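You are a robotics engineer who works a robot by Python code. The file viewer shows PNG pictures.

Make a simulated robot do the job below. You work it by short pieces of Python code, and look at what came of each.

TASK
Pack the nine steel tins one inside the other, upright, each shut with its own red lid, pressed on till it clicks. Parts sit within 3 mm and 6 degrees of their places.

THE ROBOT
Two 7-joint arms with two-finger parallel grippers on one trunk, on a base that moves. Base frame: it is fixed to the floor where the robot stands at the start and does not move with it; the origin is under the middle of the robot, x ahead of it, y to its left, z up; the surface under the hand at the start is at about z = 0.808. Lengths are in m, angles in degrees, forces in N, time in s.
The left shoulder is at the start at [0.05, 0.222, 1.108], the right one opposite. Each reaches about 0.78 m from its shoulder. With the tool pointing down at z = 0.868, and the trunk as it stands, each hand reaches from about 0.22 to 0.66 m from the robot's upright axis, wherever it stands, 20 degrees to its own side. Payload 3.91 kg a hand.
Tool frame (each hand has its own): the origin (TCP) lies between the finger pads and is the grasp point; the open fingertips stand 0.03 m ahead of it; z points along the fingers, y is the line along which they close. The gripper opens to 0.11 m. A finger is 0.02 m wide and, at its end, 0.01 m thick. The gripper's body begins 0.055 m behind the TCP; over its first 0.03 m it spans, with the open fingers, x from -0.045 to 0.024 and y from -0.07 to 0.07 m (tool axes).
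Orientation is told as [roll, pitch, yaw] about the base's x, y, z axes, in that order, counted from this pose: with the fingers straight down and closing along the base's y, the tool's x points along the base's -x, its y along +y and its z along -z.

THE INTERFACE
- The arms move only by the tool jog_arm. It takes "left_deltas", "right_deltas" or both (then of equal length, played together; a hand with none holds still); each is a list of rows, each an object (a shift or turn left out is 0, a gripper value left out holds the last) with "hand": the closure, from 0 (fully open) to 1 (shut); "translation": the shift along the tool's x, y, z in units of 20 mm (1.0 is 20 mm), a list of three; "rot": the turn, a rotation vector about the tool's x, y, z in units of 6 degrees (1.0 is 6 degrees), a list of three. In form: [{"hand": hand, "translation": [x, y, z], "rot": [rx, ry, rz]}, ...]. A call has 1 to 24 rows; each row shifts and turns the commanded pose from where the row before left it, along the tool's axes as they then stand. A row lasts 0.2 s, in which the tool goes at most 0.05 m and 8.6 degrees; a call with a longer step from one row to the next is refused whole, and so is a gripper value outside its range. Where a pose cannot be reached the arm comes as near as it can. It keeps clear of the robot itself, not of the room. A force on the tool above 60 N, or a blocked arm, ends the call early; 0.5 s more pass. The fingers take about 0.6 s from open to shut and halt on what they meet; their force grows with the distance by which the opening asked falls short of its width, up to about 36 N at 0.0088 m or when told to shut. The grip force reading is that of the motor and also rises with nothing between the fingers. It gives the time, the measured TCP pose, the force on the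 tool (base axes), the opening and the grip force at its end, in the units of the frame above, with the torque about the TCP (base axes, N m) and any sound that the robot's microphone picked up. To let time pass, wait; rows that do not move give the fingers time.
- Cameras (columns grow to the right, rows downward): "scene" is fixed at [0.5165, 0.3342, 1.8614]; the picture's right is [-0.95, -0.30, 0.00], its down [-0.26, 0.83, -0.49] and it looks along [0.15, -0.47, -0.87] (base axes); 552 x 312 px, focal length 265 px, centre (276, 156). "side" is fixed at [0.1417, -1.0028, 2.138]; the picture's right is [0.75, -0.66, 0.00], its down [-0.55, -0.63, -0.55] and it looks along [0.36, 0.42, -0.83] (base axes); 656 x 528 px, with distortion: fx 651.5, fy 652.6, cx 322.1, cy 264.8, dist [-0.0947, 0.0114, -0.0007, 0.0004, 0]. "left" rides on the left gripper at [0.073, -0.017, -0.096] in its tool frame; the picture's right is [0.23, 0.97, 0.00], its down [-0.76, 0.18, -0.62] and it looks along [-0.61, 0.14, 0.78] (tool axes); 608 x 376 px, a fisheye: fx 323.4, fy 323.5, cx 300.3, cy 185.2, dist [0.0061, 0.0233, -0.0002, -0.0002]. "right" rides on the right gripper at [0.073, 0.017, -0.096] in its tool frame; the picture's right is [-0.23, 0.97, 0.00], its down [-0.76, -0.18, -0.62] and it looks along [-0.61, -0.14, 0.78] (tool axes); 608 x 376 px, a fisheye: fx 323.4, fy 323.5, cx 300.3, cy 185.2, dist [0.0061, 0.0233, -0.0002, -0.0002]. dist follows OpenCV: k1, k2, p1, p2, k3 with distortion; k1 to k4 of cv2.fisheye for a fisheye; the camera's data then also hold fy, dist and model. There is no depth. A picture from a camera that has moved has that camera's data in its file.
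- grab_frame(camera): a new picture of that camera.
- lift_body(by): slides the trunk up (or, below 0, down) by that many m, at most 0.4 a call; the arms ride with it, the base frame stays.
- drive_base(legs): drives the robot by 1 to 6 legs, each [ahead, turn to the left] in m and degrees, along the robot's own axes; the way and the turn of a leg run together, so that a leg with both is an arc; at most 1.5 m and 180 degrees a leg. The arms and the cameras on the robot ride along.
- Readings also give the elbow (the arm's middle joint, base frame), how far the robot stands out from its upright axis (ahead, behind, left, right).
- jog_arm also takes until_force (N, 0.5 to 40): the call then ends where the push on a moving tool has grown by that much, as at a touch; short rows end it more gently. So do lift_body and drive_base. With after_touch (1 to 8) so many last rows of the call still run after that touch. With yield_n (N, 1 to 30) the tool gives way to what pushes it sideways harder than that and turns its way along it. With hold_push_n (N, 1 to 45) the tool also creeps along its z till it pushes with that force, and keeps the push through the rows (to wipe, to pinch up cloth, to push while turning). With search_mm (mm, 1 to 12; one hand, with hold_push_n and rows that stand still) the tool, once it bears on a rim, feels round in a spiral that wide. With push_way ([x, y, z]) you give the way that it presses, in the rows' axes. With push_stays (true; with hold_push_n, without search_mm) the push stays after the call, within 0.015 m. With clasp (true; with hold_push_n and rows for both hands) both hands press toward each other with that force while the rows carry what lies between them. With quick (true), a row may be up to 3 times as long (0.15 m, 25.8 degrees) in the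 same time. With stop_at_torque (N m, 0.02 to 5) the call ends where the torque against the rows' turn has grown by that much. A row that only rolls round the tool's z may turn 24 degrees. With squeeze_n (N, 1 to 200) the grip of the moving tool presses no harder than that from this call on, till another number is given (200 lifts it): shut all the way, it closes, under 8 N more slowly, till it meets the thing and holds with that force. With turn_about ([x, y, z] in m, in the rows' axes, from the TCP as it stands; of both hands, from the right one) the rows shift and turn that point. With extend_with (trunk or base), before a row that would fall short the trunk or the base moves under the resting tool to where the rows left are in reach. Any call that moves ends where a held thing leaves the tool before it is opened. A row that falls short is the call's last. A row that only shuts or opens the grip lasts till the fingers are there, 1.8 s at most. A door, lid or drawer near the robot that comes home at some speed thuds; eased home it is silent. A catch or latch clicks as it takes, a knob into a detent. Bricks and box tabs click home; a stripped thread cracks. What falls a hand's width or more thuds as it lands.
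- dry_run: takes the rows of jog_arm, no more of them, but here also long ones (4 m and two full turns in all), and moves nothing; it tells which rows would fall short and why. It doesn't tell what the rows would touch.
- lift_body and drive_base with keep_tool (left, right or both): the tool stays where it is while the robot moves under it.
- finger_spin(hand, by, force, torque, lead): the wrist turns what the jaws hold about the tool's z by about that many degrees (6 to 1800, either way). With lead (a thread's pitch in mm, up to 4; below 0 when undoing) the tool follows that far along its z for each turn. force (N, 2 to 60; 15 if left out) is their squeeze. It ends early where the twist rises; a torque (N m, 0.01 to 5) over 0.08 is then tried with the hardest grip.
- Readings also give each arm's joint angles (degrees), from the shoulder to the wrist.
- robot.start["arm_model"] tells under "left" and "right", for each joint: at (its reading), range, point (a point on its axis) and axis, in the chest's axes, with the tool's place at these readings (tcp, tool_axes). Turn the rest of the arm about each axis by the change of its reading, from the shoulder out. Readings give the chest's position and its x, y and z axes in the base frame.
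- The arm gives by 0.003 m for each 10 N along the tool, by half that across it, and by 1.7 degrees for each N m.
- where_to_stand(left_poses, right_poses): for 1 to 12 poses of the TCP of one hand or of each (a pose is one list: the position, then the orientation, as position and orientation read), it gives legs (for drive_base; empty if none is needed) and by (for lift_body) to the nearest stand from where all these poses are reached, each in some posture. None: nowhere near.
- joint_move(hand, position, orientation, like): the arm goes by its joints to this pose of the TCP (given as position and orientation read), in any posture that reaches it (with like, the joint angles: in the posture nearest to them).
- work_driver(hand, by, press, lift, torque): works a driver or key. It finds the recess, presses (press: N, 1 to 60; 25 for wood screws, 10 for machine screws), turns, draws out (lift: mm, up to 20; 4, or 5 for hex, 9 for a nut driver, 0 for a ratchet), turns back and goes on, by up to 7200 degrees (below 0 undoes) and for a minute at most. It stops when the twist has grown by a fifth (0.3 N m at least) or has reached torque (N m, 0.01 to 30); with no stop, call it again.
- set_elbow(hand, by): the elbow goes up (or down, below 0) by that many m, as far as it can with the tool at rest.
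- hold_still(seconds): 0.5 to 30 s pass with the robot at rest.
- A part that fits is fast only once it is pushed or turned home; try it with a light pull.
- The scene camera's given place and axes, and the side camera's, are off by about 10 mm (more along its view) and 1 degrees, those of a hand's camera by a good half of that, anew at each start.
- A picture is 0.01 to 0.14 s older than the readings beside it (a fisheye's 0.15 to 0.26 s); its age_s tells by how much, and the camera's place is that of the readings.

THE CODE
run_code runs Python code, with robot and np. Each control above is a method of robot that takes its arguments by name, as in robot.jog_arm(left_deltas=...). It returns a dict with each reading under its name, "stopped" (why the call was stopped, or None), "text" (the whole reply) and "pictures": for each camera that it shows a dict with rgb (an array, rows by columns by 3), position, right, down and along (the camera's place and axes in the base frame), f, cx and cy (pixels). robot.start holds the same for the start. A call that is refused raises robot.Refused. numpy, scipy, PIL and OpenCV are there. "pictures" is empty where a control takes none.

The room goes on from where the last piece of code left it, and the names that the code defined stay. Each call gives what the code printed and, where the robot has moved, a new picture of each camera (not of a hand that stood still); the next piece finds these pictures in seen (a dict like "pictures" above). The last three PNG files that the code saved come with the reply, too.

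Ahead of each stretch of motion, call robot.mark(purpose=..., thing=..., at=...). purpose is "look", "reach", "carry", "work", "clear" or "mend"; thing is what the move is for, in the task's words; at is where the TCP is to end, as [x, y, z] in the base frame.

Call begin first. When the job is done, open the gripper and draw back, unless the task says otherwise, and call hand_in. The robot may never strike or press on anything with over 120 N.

Request:
begin()

```text
The code runs in /workdir/runs/start0.
time: 0.0
left_position: [0.4022, -0.0304, 1.1703]
left_orientation: [0.0, 0.0, 0.2]
left_contact_force: [0.9, 0.2, 0.0]
left_ft_torque: [-0.01, 0.01, 0.04]
left_finger_gap: 0.1101
left_gripper_force: 0.2
left_joint angles: [113.6, 2.4, -71.3, 70.3, 107.5, -115.2, 75.9]
left_elbow: [0.3196, 0.2146, 1.2332]
right_position: [0.3304, -0.3017, 1.2173]
right_orientation: [0.0, 0.0, 0.0]
right_contact_force: [0.5, -0.6, -0.8]
right_ft_torque: [0.04, 0.01, -0.04]
right_finger_gap: 0.1101
right_gripper_force: 0.1
right_joint angles: [-8.0, 131.3, 40.3, 97.3, -43.4, 106.8, -147.2]
right_elbow: [0.0911, -0.4366, 1.3117]
trunk travel left (down, up): [-0.35, 0.132]
robot x, y, heading: [-0.0018, -0.0041, -0.1]
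stands out: [0.448, 0.293, 0.293, 0.512]
chest position: [0.0002, -0.0006, 1.1083]
chest axes: [[1.0, 0.0, 0.0], [0.0, 1.0, 0.0], [0.0, 0.0, 1.0]]
at 0 s; pictures: scene, right, left, side
```

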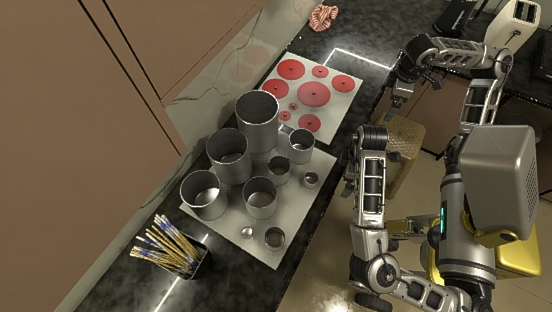

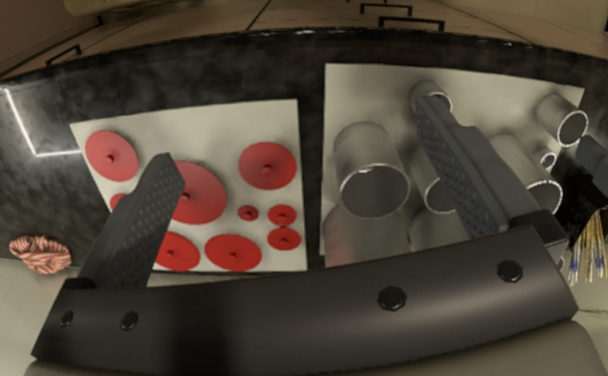

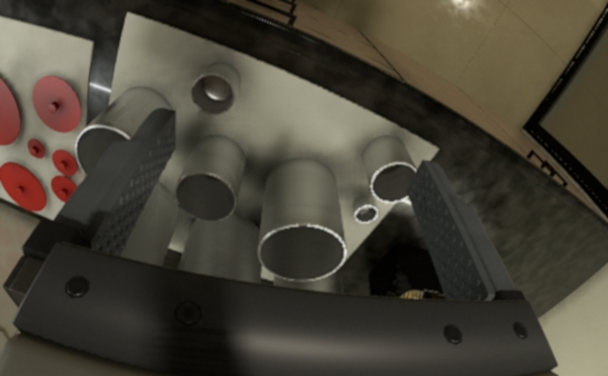

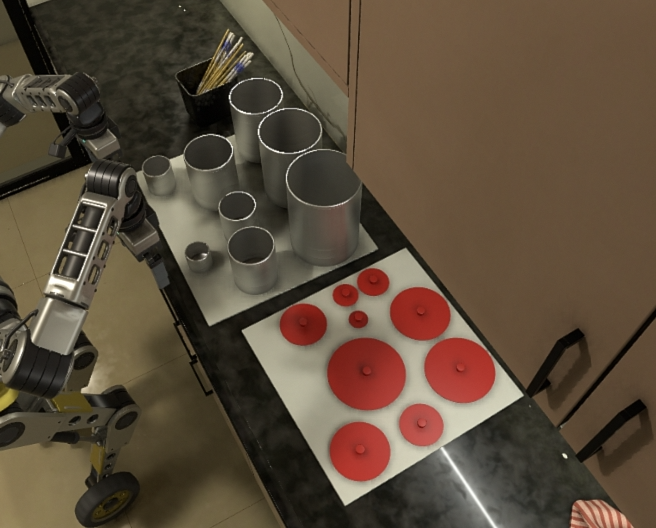

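```python
import cv2, json
from PIL import Image
S=robot.start
print(S.keys())
print(S['text'])
for k,p in S['pictures'].items():
    print(k,{a:(b if a!='rgb' else b.shape) for a,b in p.items()})
print(json.dumps(S['arm_model'],default=lambda x:np.array(x).tolist()))
def save(rgb,name,sc=2,box=None):
    im=Image.fromarray(np.asarray(rgb).astype(np.uint8))
    if box: im=im.crop(box)
    im=im.resize((int(im.width*sc),int(im.height*sc)),Image.BICUBIC); im.save(name)
save(S['pictures']['side']['rgb'],'a.png',4,(120,50,400,340))
save(S['pictures']['side']['rgb'],'b.png',4,(230,230,540,520))
save(S['pictures']['scene']['rgb'],'c.png',5,(160,35,380,285))
```

```text
dict_keys(['stopped', 'text', 'time', 'left_position', 'left_orientation', 'left_contact_force', 'left_ft_torque', 'left_finger_gap', 'left_gripper_force', 'left_joint angles', 'left_elbow', 'right_position', 'right_orientation', 'right_contact_force', 'right_ft_torque', 'right_finger_gap', 'right_gripper_force', 'right_joint angles', 'right_elbow', 'trunk travel left (down, up)', 'robot x, y, heading', 'stands out', 'chest position', 'chest axes', 'pictures', 'arm_model'])
time: 0.0
left_position: [0.4022, -0.0304, 1.1703]
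left_orientation: [0.0, 0.0, 0.2]
left_contact_force: [0.9, 0.2, 0.0]
left_ft_torque: [-0.01, 0.01, 0.04]
left_finger_gap: 0.1101
left_gripper_force: 0.2
left_joint angles: [113.6, 2.4, -71.3, 70.3, 107.5, -115.2, 75.9]
left_elbow: [0.3196, 0.2146, 1.2332]
right_position: [0.3304, -0.3017, 1.2173]
right_orientation: [0.0, 0.0, 0.0]
right_contact_force: [0.5, -0.6, -0.8]
right_ft_torque: [0.04, 0.01, -0.04]
right_finger_gap: 0.1101
right_gripper_force: 0.1
right_joint angles: [-8.0, 131.3, 40.3, 97.3, -43.4, 106.8, -147.2]
right_elbow: [0.0911, -0.4366, 1.3117]
trunk travel left (down, up): [-0.35, 0.132]
robot x, y, heading: [-0.0018, -0.0041, -0.1]
stands out: [0.448, 0.293, 0.293, 0.512]
chest position: [0.0002, -0.0006, 1.1083]
chest axes: [[1.0, 0.0, 0.0], [0.0, 1.0, 0.0], [0.0, 0.0, 1.0]]
scene {'position': array([0.5165, 0.3342, 1.8614]), 'right': array([-0.9534, -0.3018,  0.    ]), 'down': array([-0.2634,  0.8321, -0.4881]), 'along': array([ 0.1473, -0.4654, -0.8728]), 'f': 265.4, 'cx': 276.0, 'cy': 156.0, 'age_s': 0.02, 'rgb': (312, 552, 3)}
right {'position': array([ 0.2561, -0.2841,  1.312 ]), 'right': array([ 2.284e-01,  9.735e-01, -4.000e-04]), 'down': array([ 0.7602, -0.1781,  0.6247]), 'along': array([ 0.6081, -0.1431, -0.7809]), 'f': 323.4, 'cx': 300.3, 'cy': 185.2, 'fy': 323.5, 'dist': array([ 0.0061,  0.0233, -0.0002, -0.0002]), 'model': 'fisheye', 'age_s': 0.226, 'rgb': (376, 608, 3)}
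left {'position': array([ 0.3286, -0.0457,  1.267 ]), 'right': array([-2.294e-01,  9.734e-01, -8.000e-04]), 'down': array([0.7608, 0.1798, 0.6236]), 'along': array([ 0.6071,  0.1424, -0.7818]), 'f': 323.4, 'cx': 300.3, 'cy': 185.2, 'fy': 323.5, 'dist': array([ 0.0061,  0.0233, -0.0002, -0.0002]), 'model': 'fisheye', 'age_s': 0.187, 'rgb': (376, 608, 3)}
side {'position': array([ 0.1417, -1.0028,  2.138 ]), 'right': array([ 0.7543, -0.6565,  0.    ]), 'down': array([-0.5464, -0.6279, -0.5543]), 'along': array([ 0.3639,  0.4181, -0.8323]), 'f': 651.5, 'cx': 322.1, 'cy': 264.8, 'fy': 652.6, 'dist': array([-0.0947,  0.0114, -0.0007,  0.0004,  0.    ]), 'model': 'radial', 'age_s': 0.039, 'rgb': (528, 656, 3)}
{"left": {"at": [113.56, 2.36, -71.34, 70.29, 107.48, -115.17, 75.86], "range": [[-66.0, 170.0], [-23.0, 147.0], [-147.0, 147.0], [2.0, 144.0], [-164.0, 164.0], [-115.0, 115.0], [-172.0, 172.0]], "point": [[0.05, 0.1578, 0.0], [0.05, 0.2222, 0.0], [0.1318, 0.2259, 0.0357], [0.3207, 0.2156, 0.125], [0.3591, 0.1419, 0.1697], [0.4026, -0.0299, 0.253], [0.4026, -0.0299, 0.198]], "axis": [[0.0, -1.0, 0.0], [-0.3998, 0.0, 0.9166], [-0.9158, -0.0412, -0.3994], [0.3908, -0.3196, -0.8632], [-0.2222, 0.8773, -0.4255], [-0.9694, -0.2455, 0.0001], [0.0, 0.0002, 1.0]], "slides": [false, false, false, false, false, false, false], "tcp": [0.4026, -0.03, 0.063], "tool_axes": [[-1.0, -0.0013, 0.0], [-0.0013, 1.0, -0.0002], [0.0, -0.0002, -1.0]]}, "right": {"at": [-8.05, 131.29, 40.29, 97.29, -43.42, 106.77, -147.2], "range": [[-66.0, 170.0], [-23.0, 147.0], [-147.0, 147.0], [2.0, 144.0], [-164.0, 164.0], [-115.0, 115.0], [-172.0, 172.0]], "point": [[0.05, -0.1578, 0.0], [0.05, -0.2222, 0.0], [0.0582, -0.2893, 0.0583], [0.094, -0.4373, 0.2019], [0.1721, -0.4033, 0.2424], [0.3297, -0.3018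, 0.2989], [0.3297, -0.3018, 0.2439]], "axis": [[0.0, -1.0, 0.0], [-0.9902, 0.0, 0.14], [0.0924, -0.7513, 0.6534], [-0.5601, 0.5034, 0.658], [0.8049, 0.5187, 0.2884], [-0.5416, 0.8406, -0.0002], [-0.0001, -0.0002, -1.0]], "slides": [false, false, false, false, false, false, false], "tcp": [0.3297, -0.3018, 0.1089], "tool_axes": [[-1.0, 0.0001, 0.0001], [0.0001, 1.0, -0.0002], [-0.0001, -0.0002, -1.0]]}}
at 0 s; pictures: a.png, b.png, c.png
```

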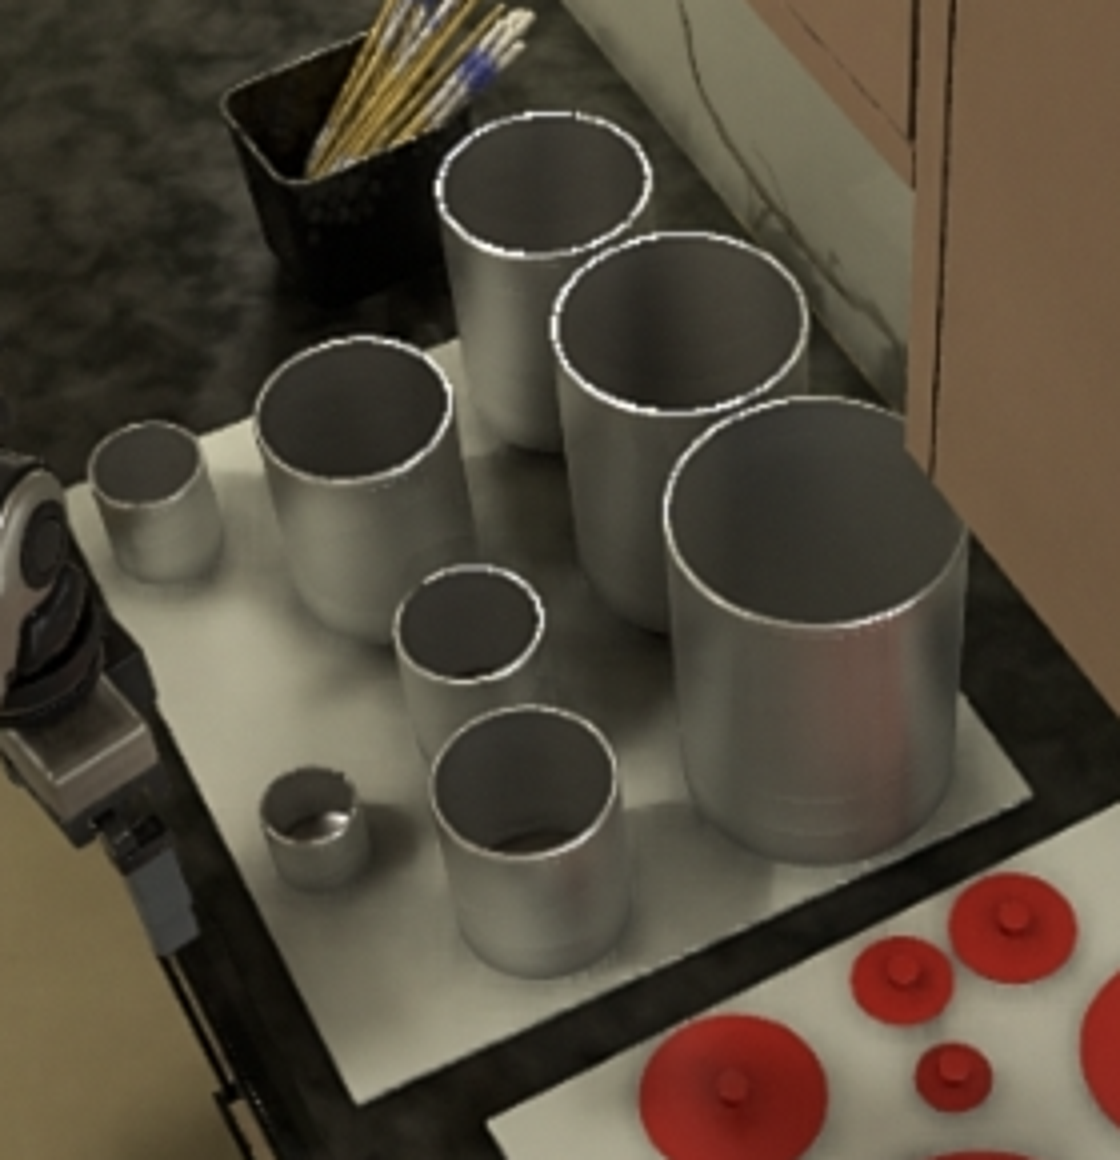

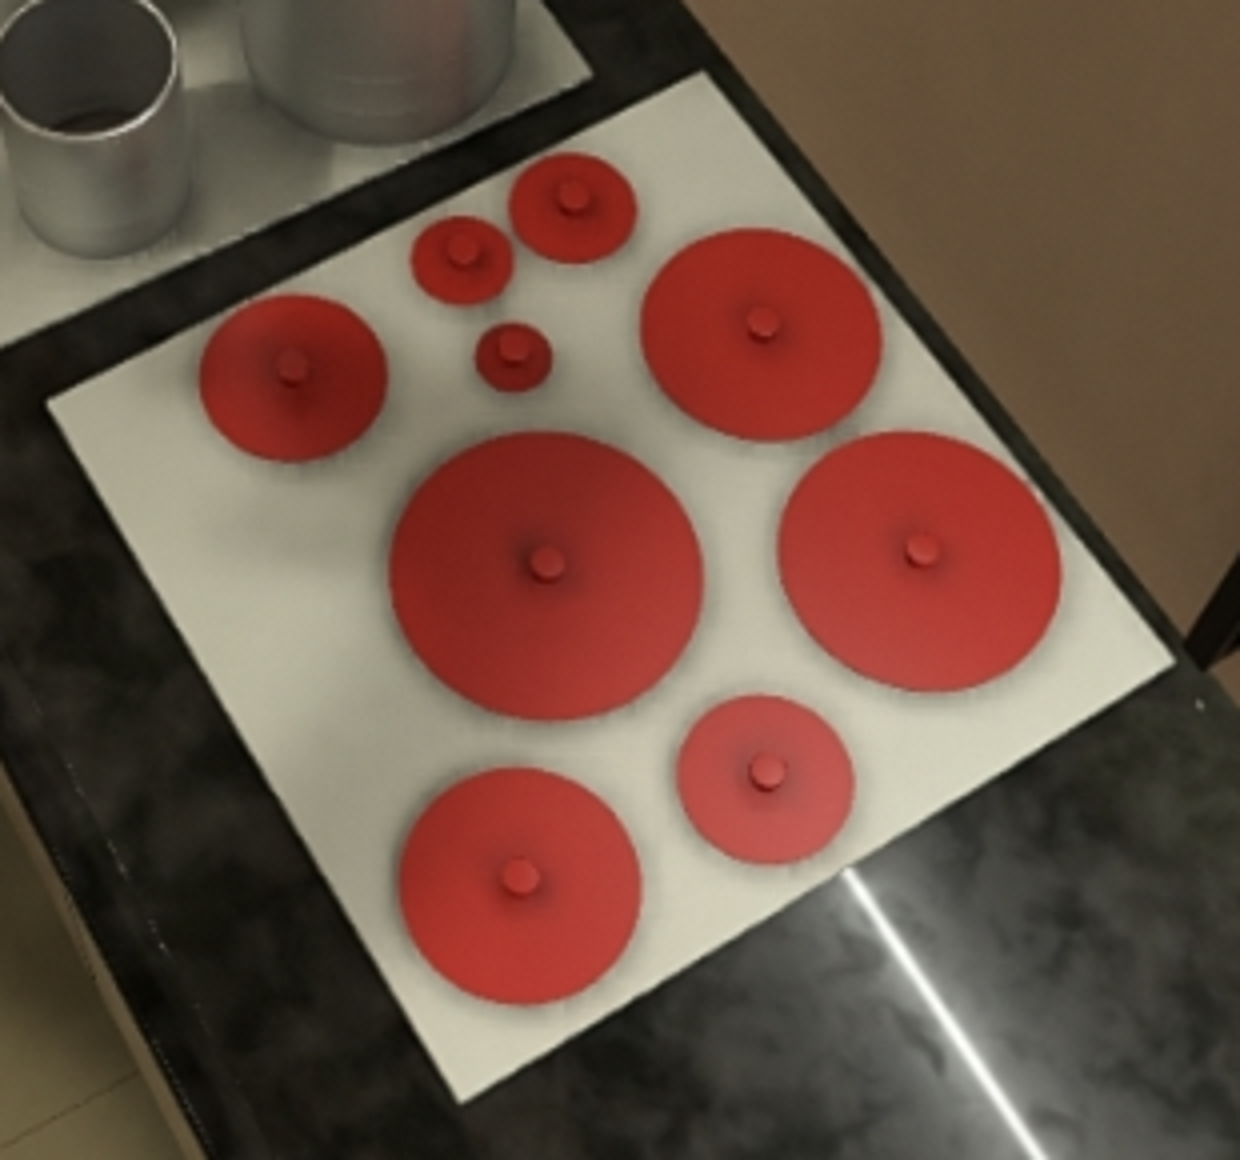

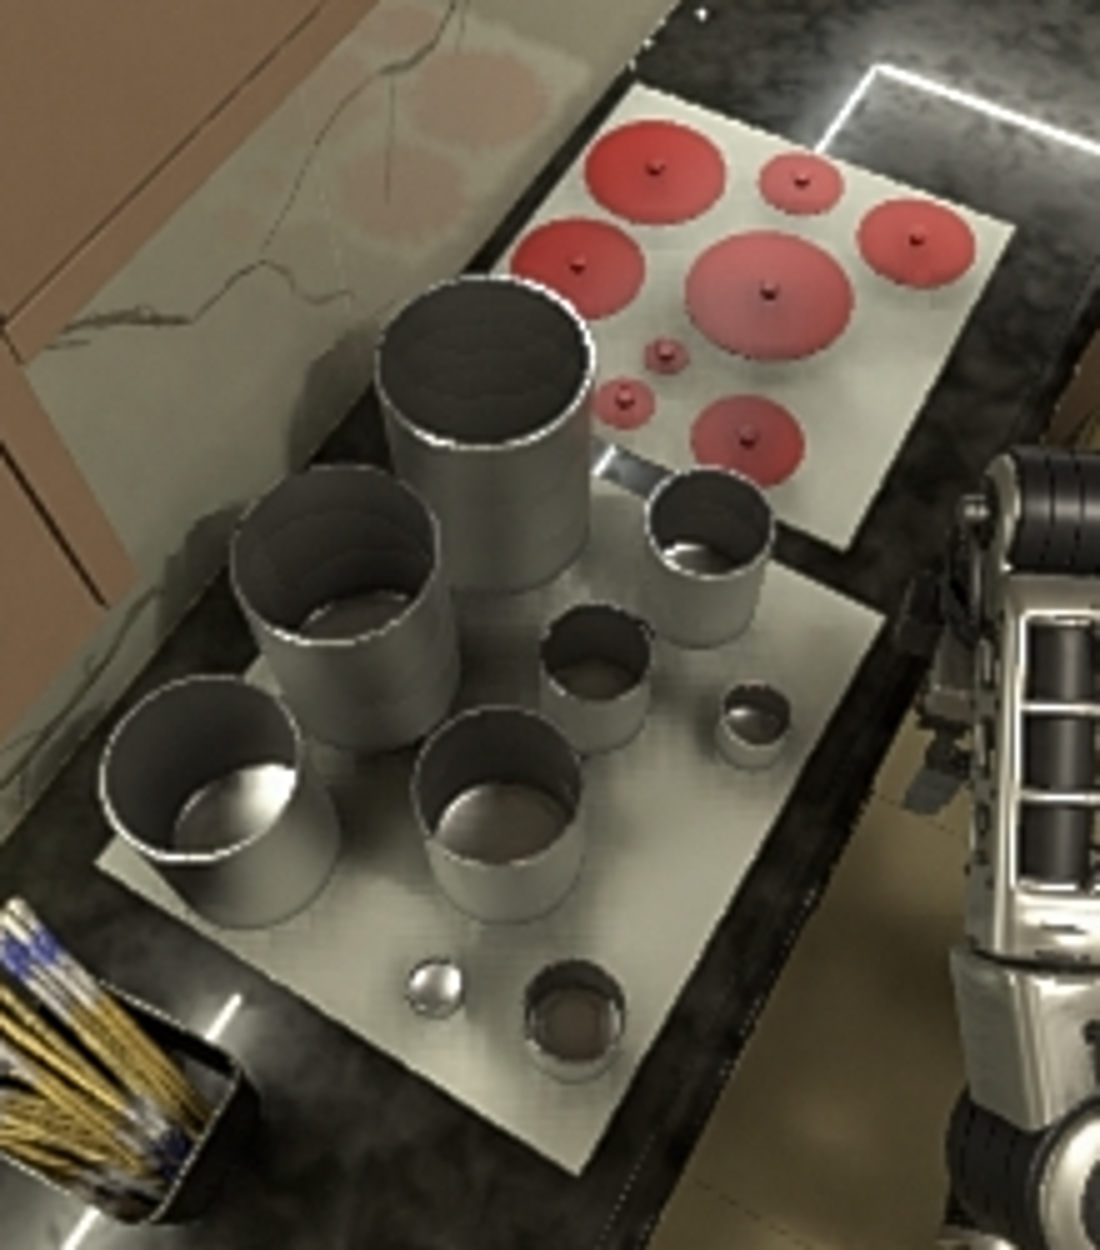

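```python
from scipy.spatial.transform import Rotation as Rot
from scipy.optimize import least_squares
np.set_printoptions(precision=4,suppress=True,linewidth=160)
def camR(c): 
    M=np.array([c['right'],c['down'],c['along']],float)
    u,_,vt=np.linalg.svd(M); return u@vt
def proj(c,P):
    P=np.atleast_2d(P); Q=(P-np.array(c['position']))@camR(c).T
    fx=c['f']; fy=c.get('fy',fx); m=c.get('model')
    if m=='fisheye':
        r=np.hypot(Q[:,0],Q[:,1]); th=np.arctan2(r,Q[:,2]); k=c['dist']
        td=th*(1+k[0]*th**2+k[1]*th**4+k[2]*th**6+k[3]*th**8)
        x=Q[:,0]/np.maximum(r,1e-12)*td; y=Q[:,1]/np.maximum(r,1e-12)*td
    else:
        x=Q[:,0]/Q[:,2]; y=Q[:,1]/Q[:,2]
        if m=='radial':
            k1,k2,p1,p2,k3=c['dist']; r2=x*x+y*y; s=1+k1*r2+k2*r2**2+k3*r2**3
            x,y=x*s+2*p1*x*y+p2*(r2+2*x*x), y*s+p1*(r2+2*y*y)+2*p2*x*y
    return np.stack([fx*x+c['cx'],fy*y+c['cy']],1)
def ray(c,uv):
    uv=np.atleast_2d(np.array(uv,float)); fx=c['f']; fy=c.get('fy',fx); m=c.get('model')
    x=(uv[:,0]-c['cx'])/fx; y=(uv[:,1]-c['cy'])/fy
    if m=='fisheye':
        td=np.hypot(x,y); th=td.copy(); k=c['dist']
        for _ in range(30): th=td/(1+k[0]*th**2+k[1]*th**4+k[2]*th**6+k[3]*th**8)
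        s=np.sin(th)/np.maximum(td,1e-12); D=np.stack([x*s,y*s,np.cos(th)],1)
    else:
        if m=='radial':
            k1,k2,p1,p2,k3=c['dist']; x0,y0=x.copy(),y.copy()
            for _ in range(30):
                r2=x*x+y*y; s=1+k1*r2+k2*r2**2+k3*r2**3
                x,y=(x0-2*p1*x*y-p2*(r2+2*x*x))/s,(y0-p1*(r2+2*y*y)-2*p2*x*y)/s
        D=np.stack([x,y,np.ones_like(x)],1); D/=np.linalg.norm(D,axis=1)[:,None]
    return D@camR(c)
def onz(c,uv,z):
    D=ray(c,uv); p=np.array(c['position']); return p+D*((z-p[2])/D[:,2])[:,None]
P0=S['pictures']
save(P0['left']['rgb'],'a.png',3,(0,0,480,320))
save(P0['right']['rgb'],'b.png',3,(50,40,330,290))
save(P0['right']['rgb'],'c.png',3,(310,40,608,290))
sd=P0['side']; sc=P0['scene']
def px(x,y,s,b): return (b[0]+x/s-0.5,b[1]+y/s-0.5)
print('mat tins side',onz(sd,[px(357,1104,4,(120,50)),px(1031,797,4,(120,50))],0.808))
print('mat tins scene',onz(sc,[px(886,618,5,(160,35)),px(580,1175,5,(160,35)),px(95,860,5,(160,35))],0.808))
print('mat lids side',onz(sd,[px(*a,4,(230,230)) for a in [(46,402),(705,70),(1176,660),(460,1104)]],0.808))
print('mat lids scene',onz(sc,[px(*a,5,(160,35)) for a in [(845,551),(638,83),(1016,227)]],0.808))
```

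```text
mat tins side [[ 0.4141 -0.2895  0.808 ]
 [ 0.8585 -0.3888  0.808 ]]
mat tins scene [[ 0.429  -0.3     0.808 ]
 [ 0.552   0.2281  0.808 ]
 [ 1.0046  0.1202  0.808 ]]
mat lids side [[ 0.4638 -0.348   0.808 ]
 [ 0.9161 -0.4318  0.808 ]
 [ 0.8321 -0.8815  0.808 ]
 [ 0.3794 -0.7976  0.808 ]]
mat lids scene [[ 0.4793 -0.3588  0.808 ]
 [ 0.8443 -0.916   0.808 ]
 [ 0.3891 -0.8194  0.808 ]]
at 0 s; pictures: a.png, b.png, c.png
```

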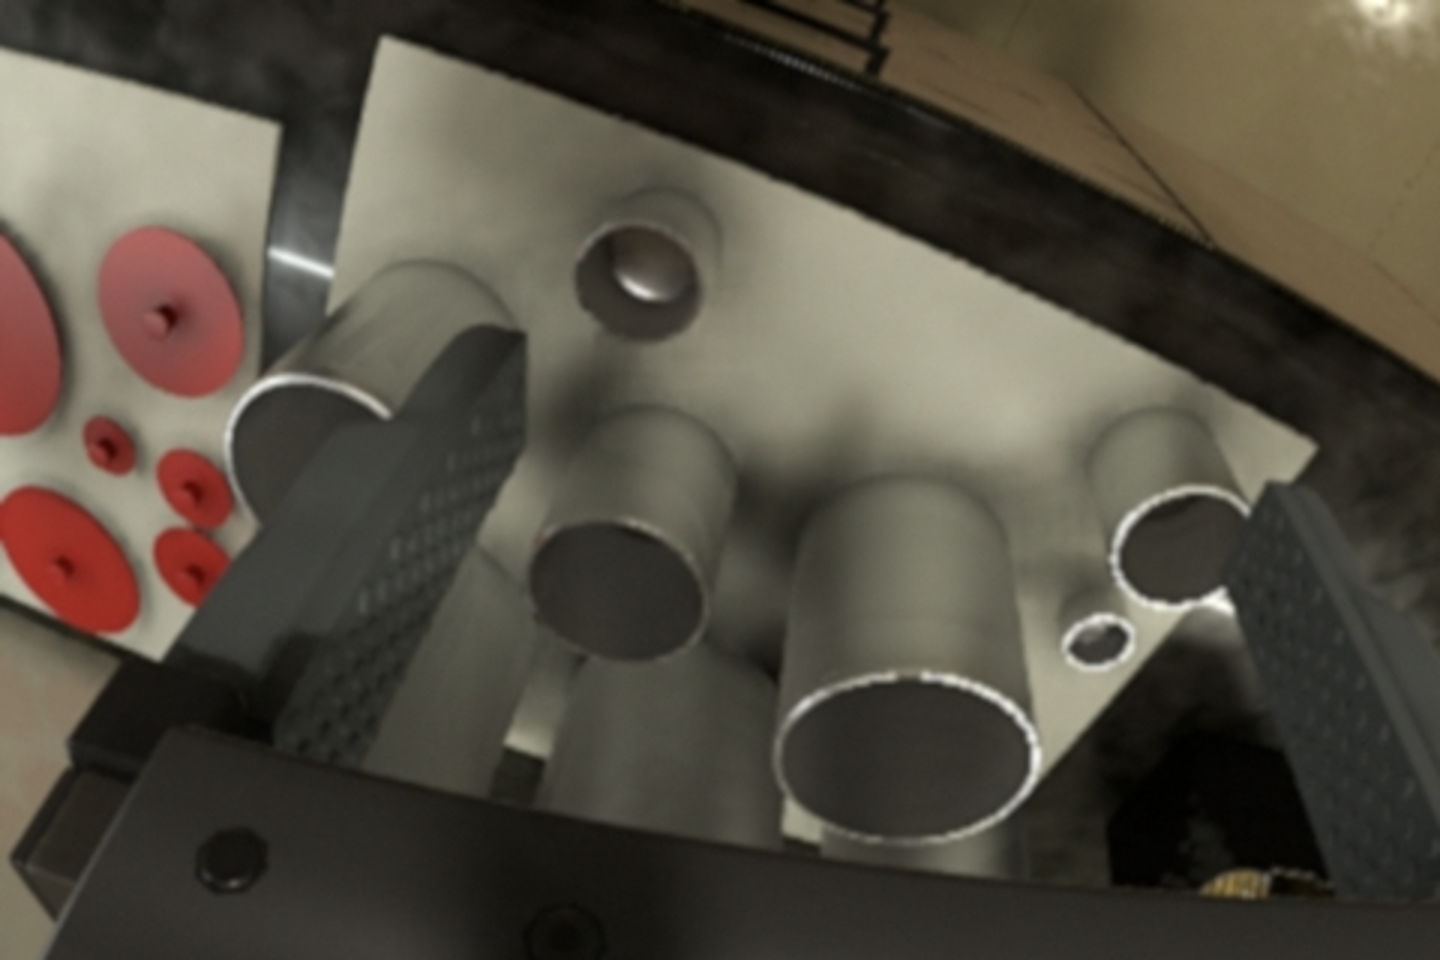

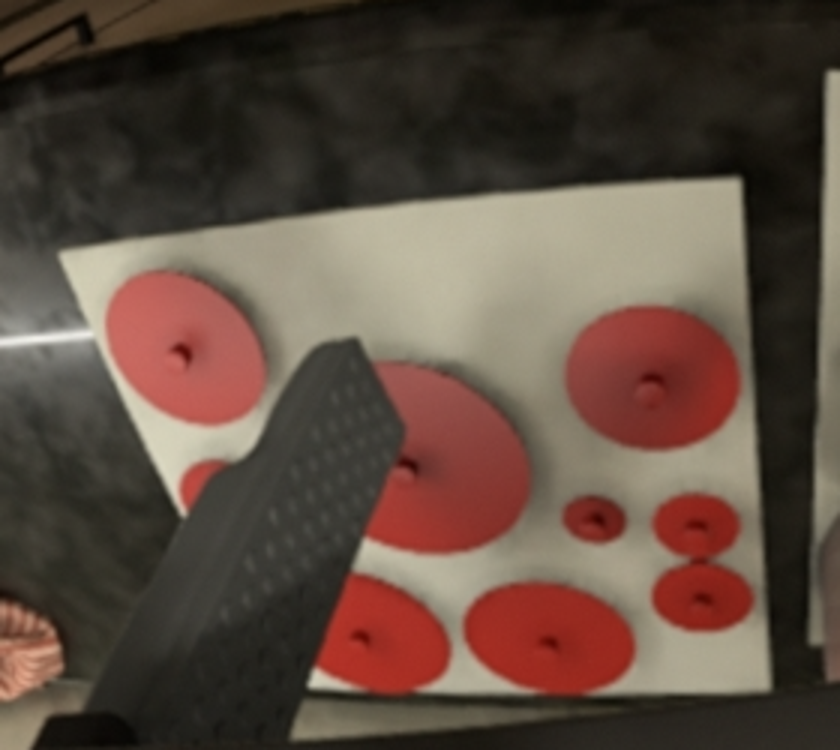

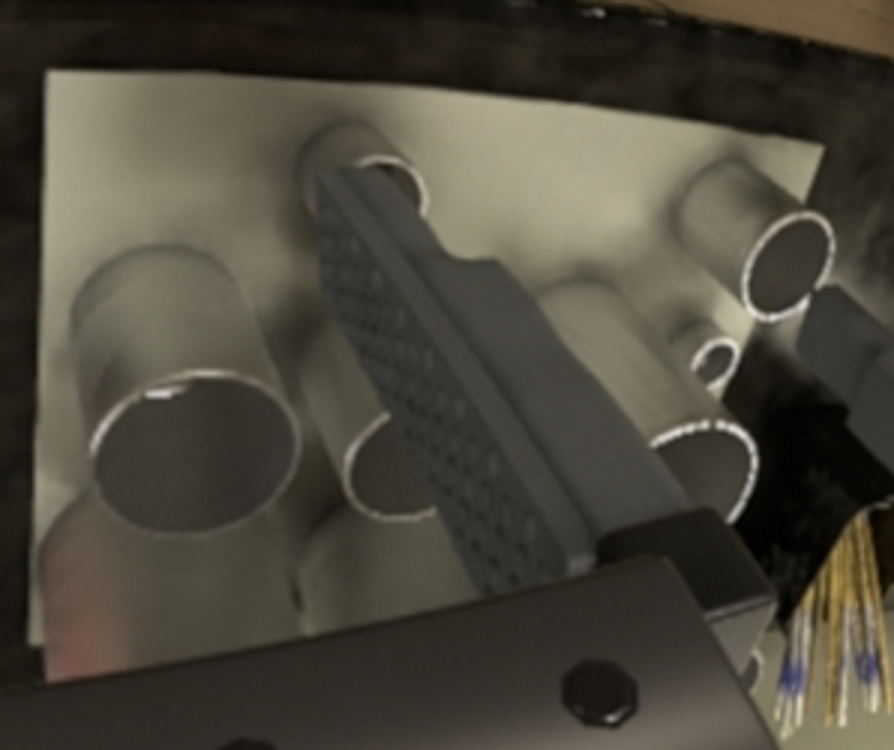

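```python
def grab(cam,n=4):
    ims=[]
    for i in range(n):
        r=robot.grab_frame(camera=cam); p=r['pictures'][cam]; ims.append(np.asarray(p['rgb'],float))
    q=dict(p); q['rgb']=np.mean(ims,0); return q
F0={c:grab(c,5) for c in ['scene','side','left','right']}
for c in F0: print(c,F0[c]['position'],F0[c]['along'],np.abs(F0[c]['rgb']-P0[c]['rgb']).mean())
def gam(rgb,g=0.6): return 255*(np.clip(rgb,0,255)/255.)**g
save(gam(F0['scene']['rgb']),'a.png',2.5)
save(gam(F0['side']['rgb']),'b.png',2)
save(gam(F0['scene']['rgb']),'c.png',8,(170,80,340,260))
```

```text
scene [0.5165 0.3342 1.8614] [ 0.1473 -0.4654 -0.8728] 0.6664584107518893
side [ 0.1417 -1.0028  2.138 ] [ 0.3639  0.4181 -0.8323] 1.2345871058142401
left [ 0.3286 -0.0457  1.267 ] [ 0.6071  0.1424 -0.7818] 5.057635486655468
right [ 0.2561 -0.2841  1.312 ] [ 0.6081 -0.1431 -0.7809] 6.601802503266144
at 0 s; pictures: a.png, b.png, c.png
```

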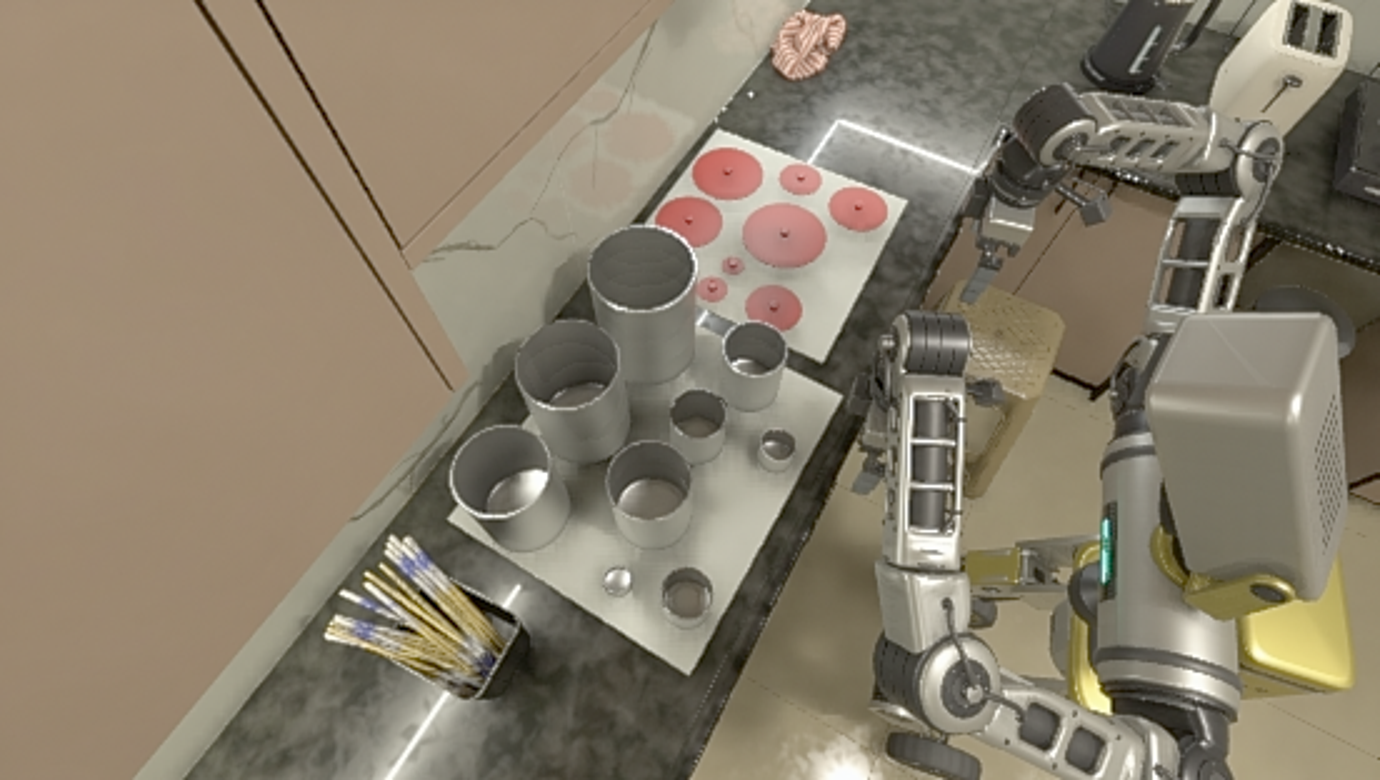

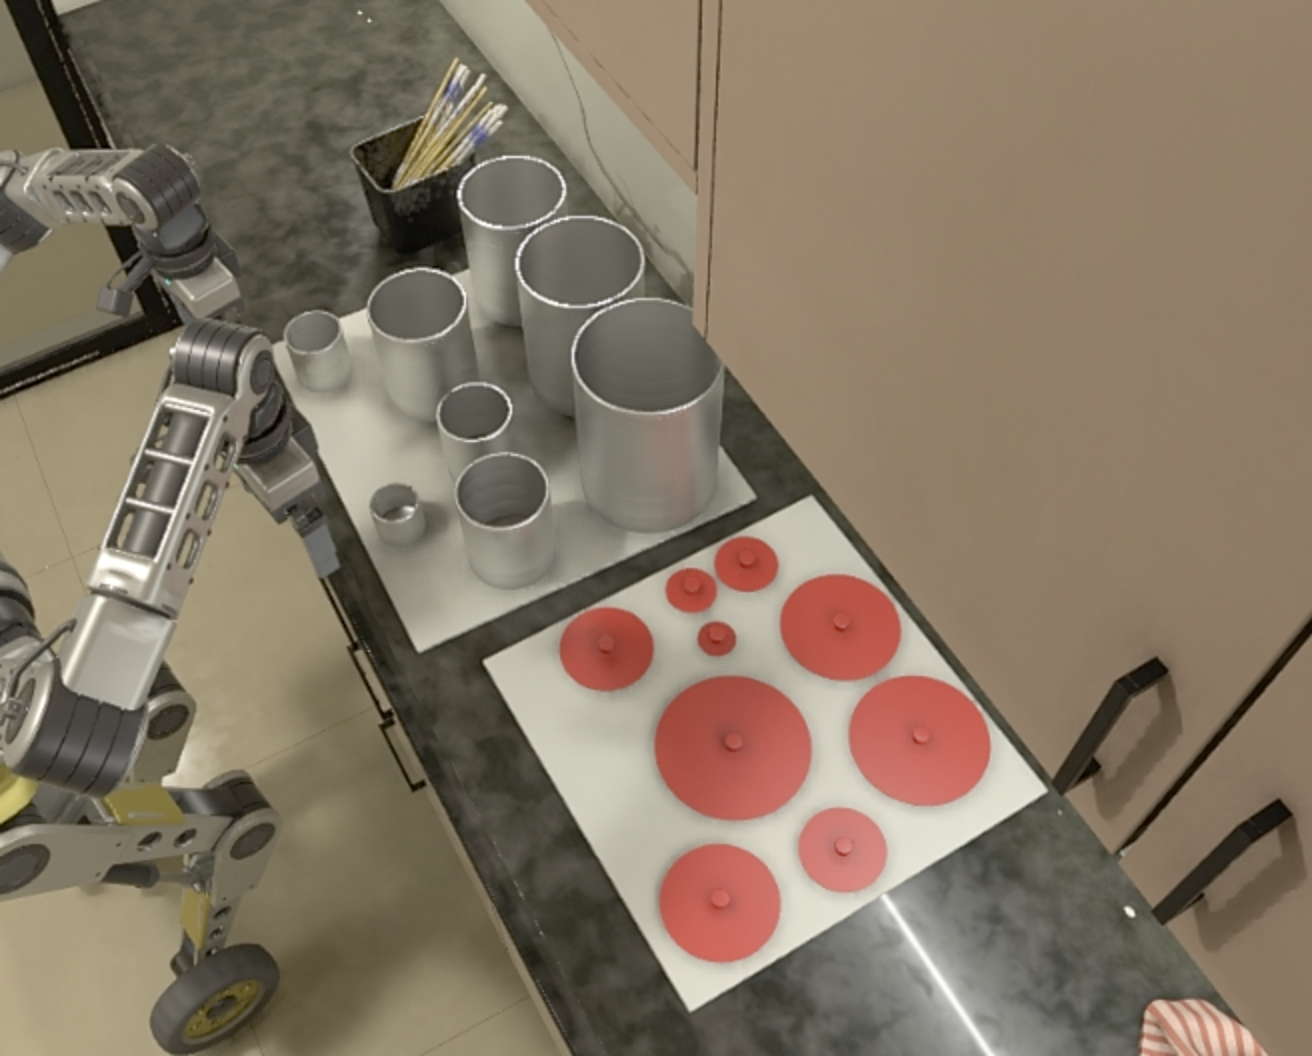

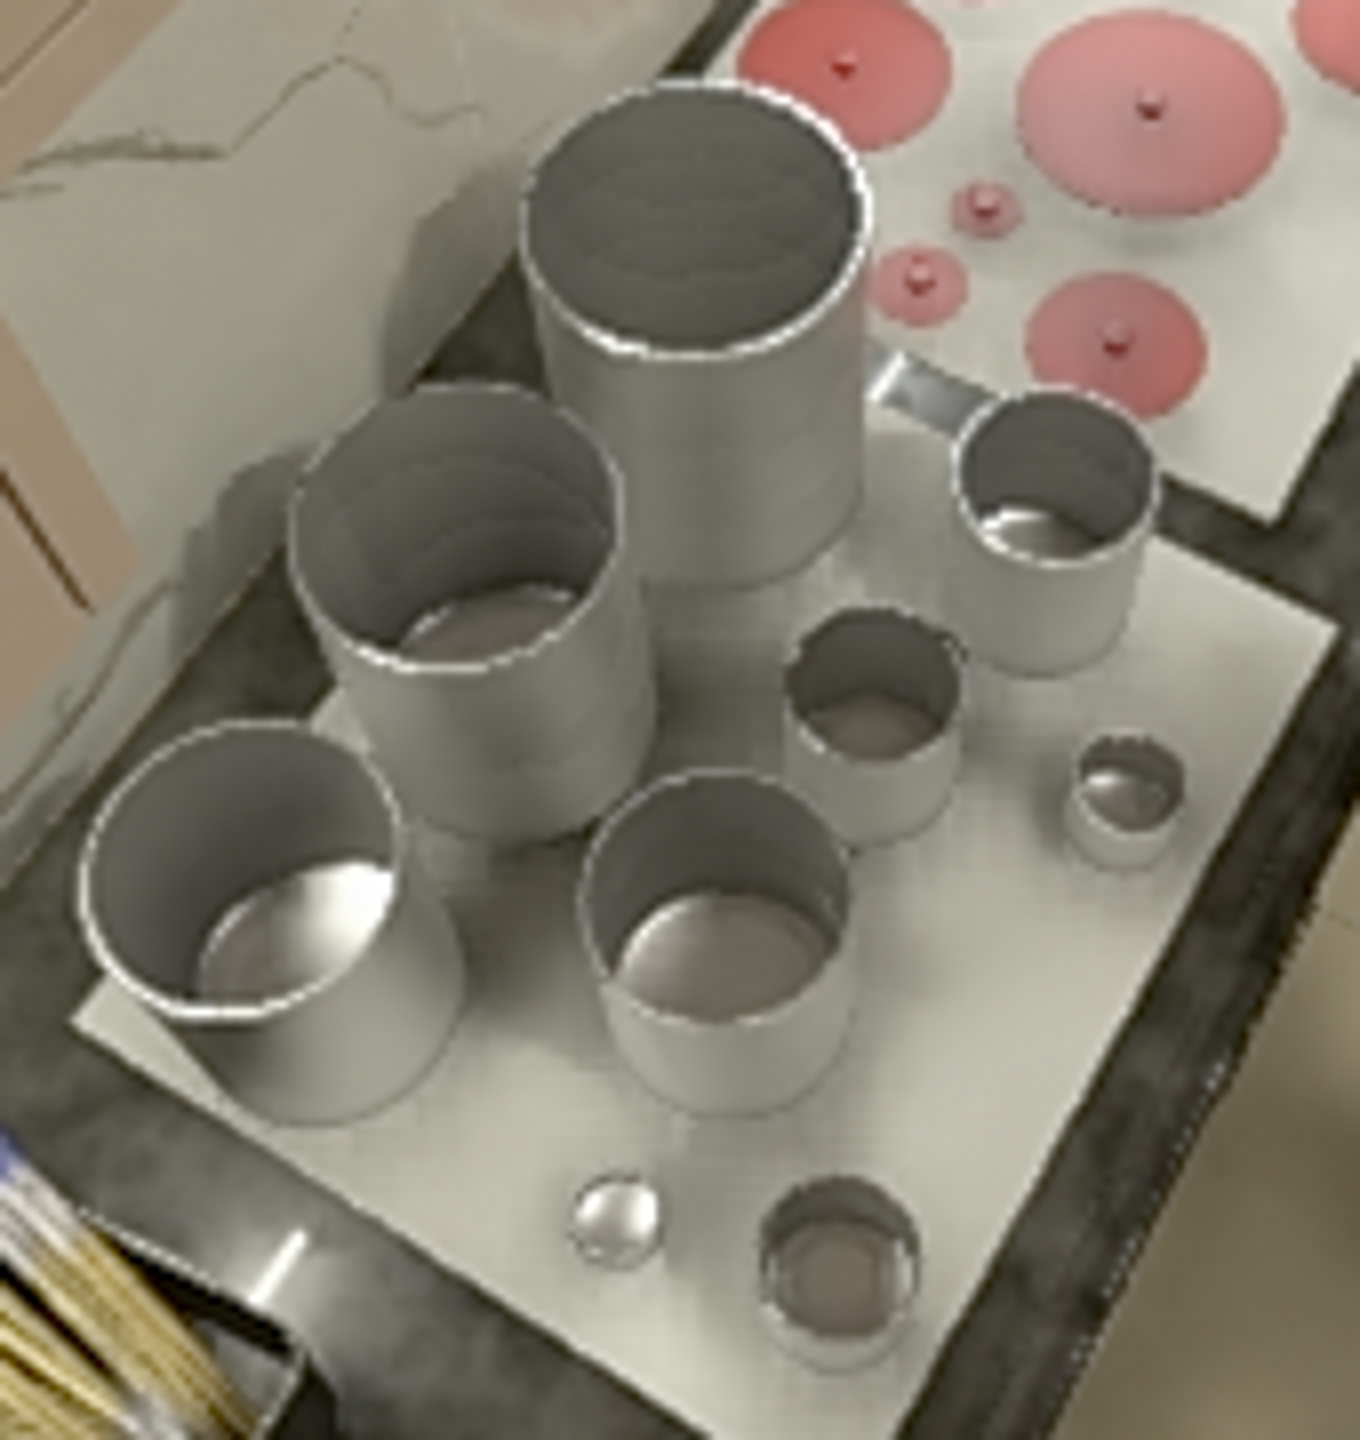

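```python
from scipy.ndimage import map_coordinates, gaussian_filter
def adj(c,d):
    # d: 3 shift (camera axes), 3 rotvec (camera axes)
    R=camR(c); q=dict(c); q['position']=np.array(c['position'])+R.T@d[:3]
    R2=Rot.from_rotvec(d[3:6]).as_matrix().T@R
    q['right'],q['down'],q['along']=R2; return q
obs=[]
def add(cam,s,b,D):
    for k,v in D.items(): obs.append((cam,k,np.array(px(v[0],v[1],s,b))))
add('scene',8,(170,80),dict(T1=(617,1218),T2=(1132,782),T3=(840,1258),T4=(875,683),T5=(1057,478),T6=(715,895),T7=(240,868),T8=(457,527),T9=(697,218)))
add('side',4,(120,50),dict(T2=(310,803),T3=(147,462),T4=(468,623),T5=(524,781),T6=(353,409),T7=(543,184),T8=(680,323),T9=(816,512),A0=(357,1104),A1=(1031,797)))
add('left',3,(0,0),dict(T1=(1097,642),T2=(638,281),T3=(1185,546),T4=(618,590),T6=(907,758),A0=(383,35),A3=(1319,446),B0=(281,125),L5=(171,311),L1=(109,446),L2=(196,489),L7=(68,560)))
add('side',4,(230,230),dict(L1=(513,357),L2=(462,260),L3=(573,208),L4=(765,780),L5=(293,378),L6=(520,886),L7=(761,334),L8=(919,561),L9=(546,576),B0=(46,402),B1=(705,70),B2=(1176,660),B3=(460,1104)))
add('scene',5,(160,35),dict(A0=(886,618),A3=(580,1175),A2=(95,860),B0=(845,551),B2=(638,83),B3=(1016,227),L1=(666,356),L2=(624,403),L4=(801,184),L5=(747,442),L6=(917,243),L7=(577,269),L8=(655,172),L9=(769,296)))
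add('right',3,(50,40),dict(B0=(742,176),B3=(58,252),L1=(594,519),L2=(696,525),L3=(702,597),L5=(653,378),L6=(186,347),L7=(549,638)))
add('right',3,(310,40),dict(A0=(47,70),A3=(826,146),T5=(195,453),T3=(788,266),T1=(715,364)))
names=sorted({o[1] for o in obs}); cams=['scene','side','left','right']
X0=[]
for n in names:
    o=[o for o in obs if o[1]==n][0]; X0.append(onz(F0[o[0]],o[2],0.808+(0.025*int(n[1]) if n[0]=='T' else 0))[0])
def res(v):
    C={c:adj(F0[c],v[6*i:6*i+6]) for i,c in enumerate(cams)}; X=v[24:].reshape(-1,3); r=[]
    for c,n,uv in obs: r+=list((proj(C[c],X[names.index(n)])[0]-uv)/0.5)
    for i,c in enumerate(cams):
        s=1 if i<2 else .55
        r+=list(v[6*i:6*i+6]/(s*np.array([.006,.006,.012,.012,.012,.012])))
    for n,x in zip(names,X):
        if n[0] in 'AB': r.append((x[2]-0.809)/0.002)
    return np.array(r)
so=least_squares(res,np.r_[np.zeros(24),np.ravel(X0)],loss='soft_l1')
print(so.cost); print(so.x[:24].reshape(4,6))
XP=dict(zip(names,so.x[24:].reshape(-1,3)))
for n in names: print(n,XP[n])
D0={c:so.x[6*i:6*i+6] for i,c in enumerate(cams)}
C0={c:adj(F0[c],D0[c]) for c in cams}
```

```text
14.111207181002419
[[ 0.0017  0.0087 -0.0121 -0.0106  0.0019 -0.0087]
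 [ 0.0035  0.     -0.0106  0.0055 -0.0015  0.0014]
 [-0.0024 -0.0022  0.0037  0.0137  0.0033  0.0068]
 [ 0.002  -0.      0.0046 -0.0039 -0.0038  0.0047]]
A0 [ 0.419  -0.281   0.8076]
A1 [ 0.8672 -0.3826  0.809 ]
A2 [0.9907 0.1448 0.809 ]
A3 [0.538  0.2502 0.8104]
B0 [ 0.4692 -0.3401  0.8083]
B1 [ 0.9253 -0.4261  0.809 ]
B2 [ 0.8381 -0.8806  0.8099]
B3 [ 0.383  -0.7959  0.8098]
L1 [ 0.6902 -0.5014  0.8179]
L2 [ 0.7131 -0.4324  0.8166]
L3 [ 0.7873 -0.4495  0.817 ]
L4 [ 0.617  -0.7782  0.8155]
L5 [ 0.5855 -0.4259  0.8143]
L6 [ 0.4803 -0.7338  0.8135]
L7 [ 0.8107 -0.5856  0.8157]
L8 [ 0.7736 -0.7458  0.8148]
L9 [ 0.6113 -0.6138  0.8128]
T1 [0.684  0.1575 0.8414]
T2 [ 0.5055 -0.1251  0.8642]
T3 [0.5731 0.1547 0.8902]
T4 [ 0.6415 -0.1132  0.9151]
T5 [ 0.5856 -0.2457  0.9388]
T6 [0.6698 0.0352 0.9655]
T7 [0.8691 0.0964 0.991 ]
T8 [ 0.8389 -0.0827  1.016 ]
T9 [ 0.7858 -0.2701  1.0417]
at 0 s; pictures: none, as the robot has not moved
```

```python
save(gam(F0['side']['rgb']),'a.png',5,(250,0,450,220))
save(gam(F0['scene']['rgb']),'b.png',5,(40,0,300,240))
def plane(c,a,b):
    D=ray(c,[a,b]); n=np.cross(D[0],D[1]); n/=np.linalg.norm(n); return n,n@c['position']
def line(p1,p2):
    d=np.cross(p1[0],p2[0]); d/=np.linalg.norm(d)
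    x=np.linalg.solve(np.array([p1[0],p2[0],[0,1,0]]),[p1[1],p2[1],0]); return x,d
s_=C0['side']; c_=C0['scene']
a1=plane(s_,px(693,330,2,(0,0)),px(1245,1056,2,(0,0)))
a2=plane(s_,px(525,0,2,(0,0)),px(697,195,2,(0,0)))
b1=plane(c_,px(415,270,2.5,(0,0)),px(680,0,2.5,(0,0)))
b2=plane(c_,px(465,375,2.5,(0,0)),px(140,780,2.5,(0,0)))
for i,a in enumerate([a1,a2]):
    for j,b in enumerate([b1,b2]): print(i,j,line(a,b))
def tri(L):
    A=np.zeros((3,3));b=np.zeros(3)
    for c,uv in L:
        d=ray(c,uv)[0]; M=np.eye(3)-np.outer(d,d); A+=M; b+=M@c['position']
    x=np.linalg.solve(A,b); return x,[np.linalg.norm(proj(c,x)[0]-uv) for c,uv in L]
for b in [(415,270),(465,375)]:
    for a in [(693,330),(697,195)]:
        print(a,b,tri([(s_,np.array(px(*a,2,(0,0)))),(c_,np.array(px(*b,2.5,(0,0))))]))
print('front edge',onz(s_,[px(565,1056,2,(0,0)),px(385,690,2,(0,0)),px(125,150,2,(0,0))],0.808),onz(c_,[px(695,778,2.5,(0,0)),px(990,190,2.5,(0,0))],0.808))
print('back edge',onz(s_,[px(440,0,2,(0,0)),px(690,305,2,(0,0))],0.808),onz(c_,[px(185,778,2.5,(0,0)),px(810,0,2.5,(0,0))],0.808))
```

```text
0 0 (array([0.5777, 0.    , 1.7072]), array([-0.2179, -0.9759,  0.0148]))
0 1 (array([0.692 , 0.    , 1.4779]), array([ 0.3395,  0.8935, -0.294 ]))
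1 0 (array([0.712 , 0.    , 1.5528]), array([-0.1754, -0.9838, -0.0361]))
1 1 (array([  81.0757,    0.    , -127.9682]), array([ 0.5296,  0.0171, -0.8481]))
(693, 330) (415, 270) (array([ 1.0387, -0.1702,  0.9627]), [np.float64(45.500766310716315), np.float64(30.54780441684757)])
(697, 195) (415, 270) (array([ 1.0398, -0.1154,  1.0763]), [np.float64(19.4128281689631), np.float64(13.944861472279035)])
(693, 330) (465, 375) (array([ 1.0522, -0.1017,  0.7971]), [np.float64(13.41993246033944), np.float64(8.541657953126302)])
(697, 195) (465, 375) (array([ 1.0352, -0.0522,  0.9626]), [np.float64(10.427920079917547), np.float64(7.13359862508623)])
front edge [[ 0.261  -0.7464  0.808 ]
 [ 0.3603 -0.297   0.808 ]
 [ 0.5861  0.766   0.808 ]] [[ 0.4907  0.3717  0.808 ]
 [ 0.2164 -0.8857  0.808 ]]
back edge [[ 1.1944  0.7517  0.808 ]
 [ 1.0294 -0.0808  0.808 ]] [[ 1.1579  0.5878  0.808 ]
 [ 0.7488 -1.4434  0.808 ]]
at 0 s; pictures: a.png, b.png
```

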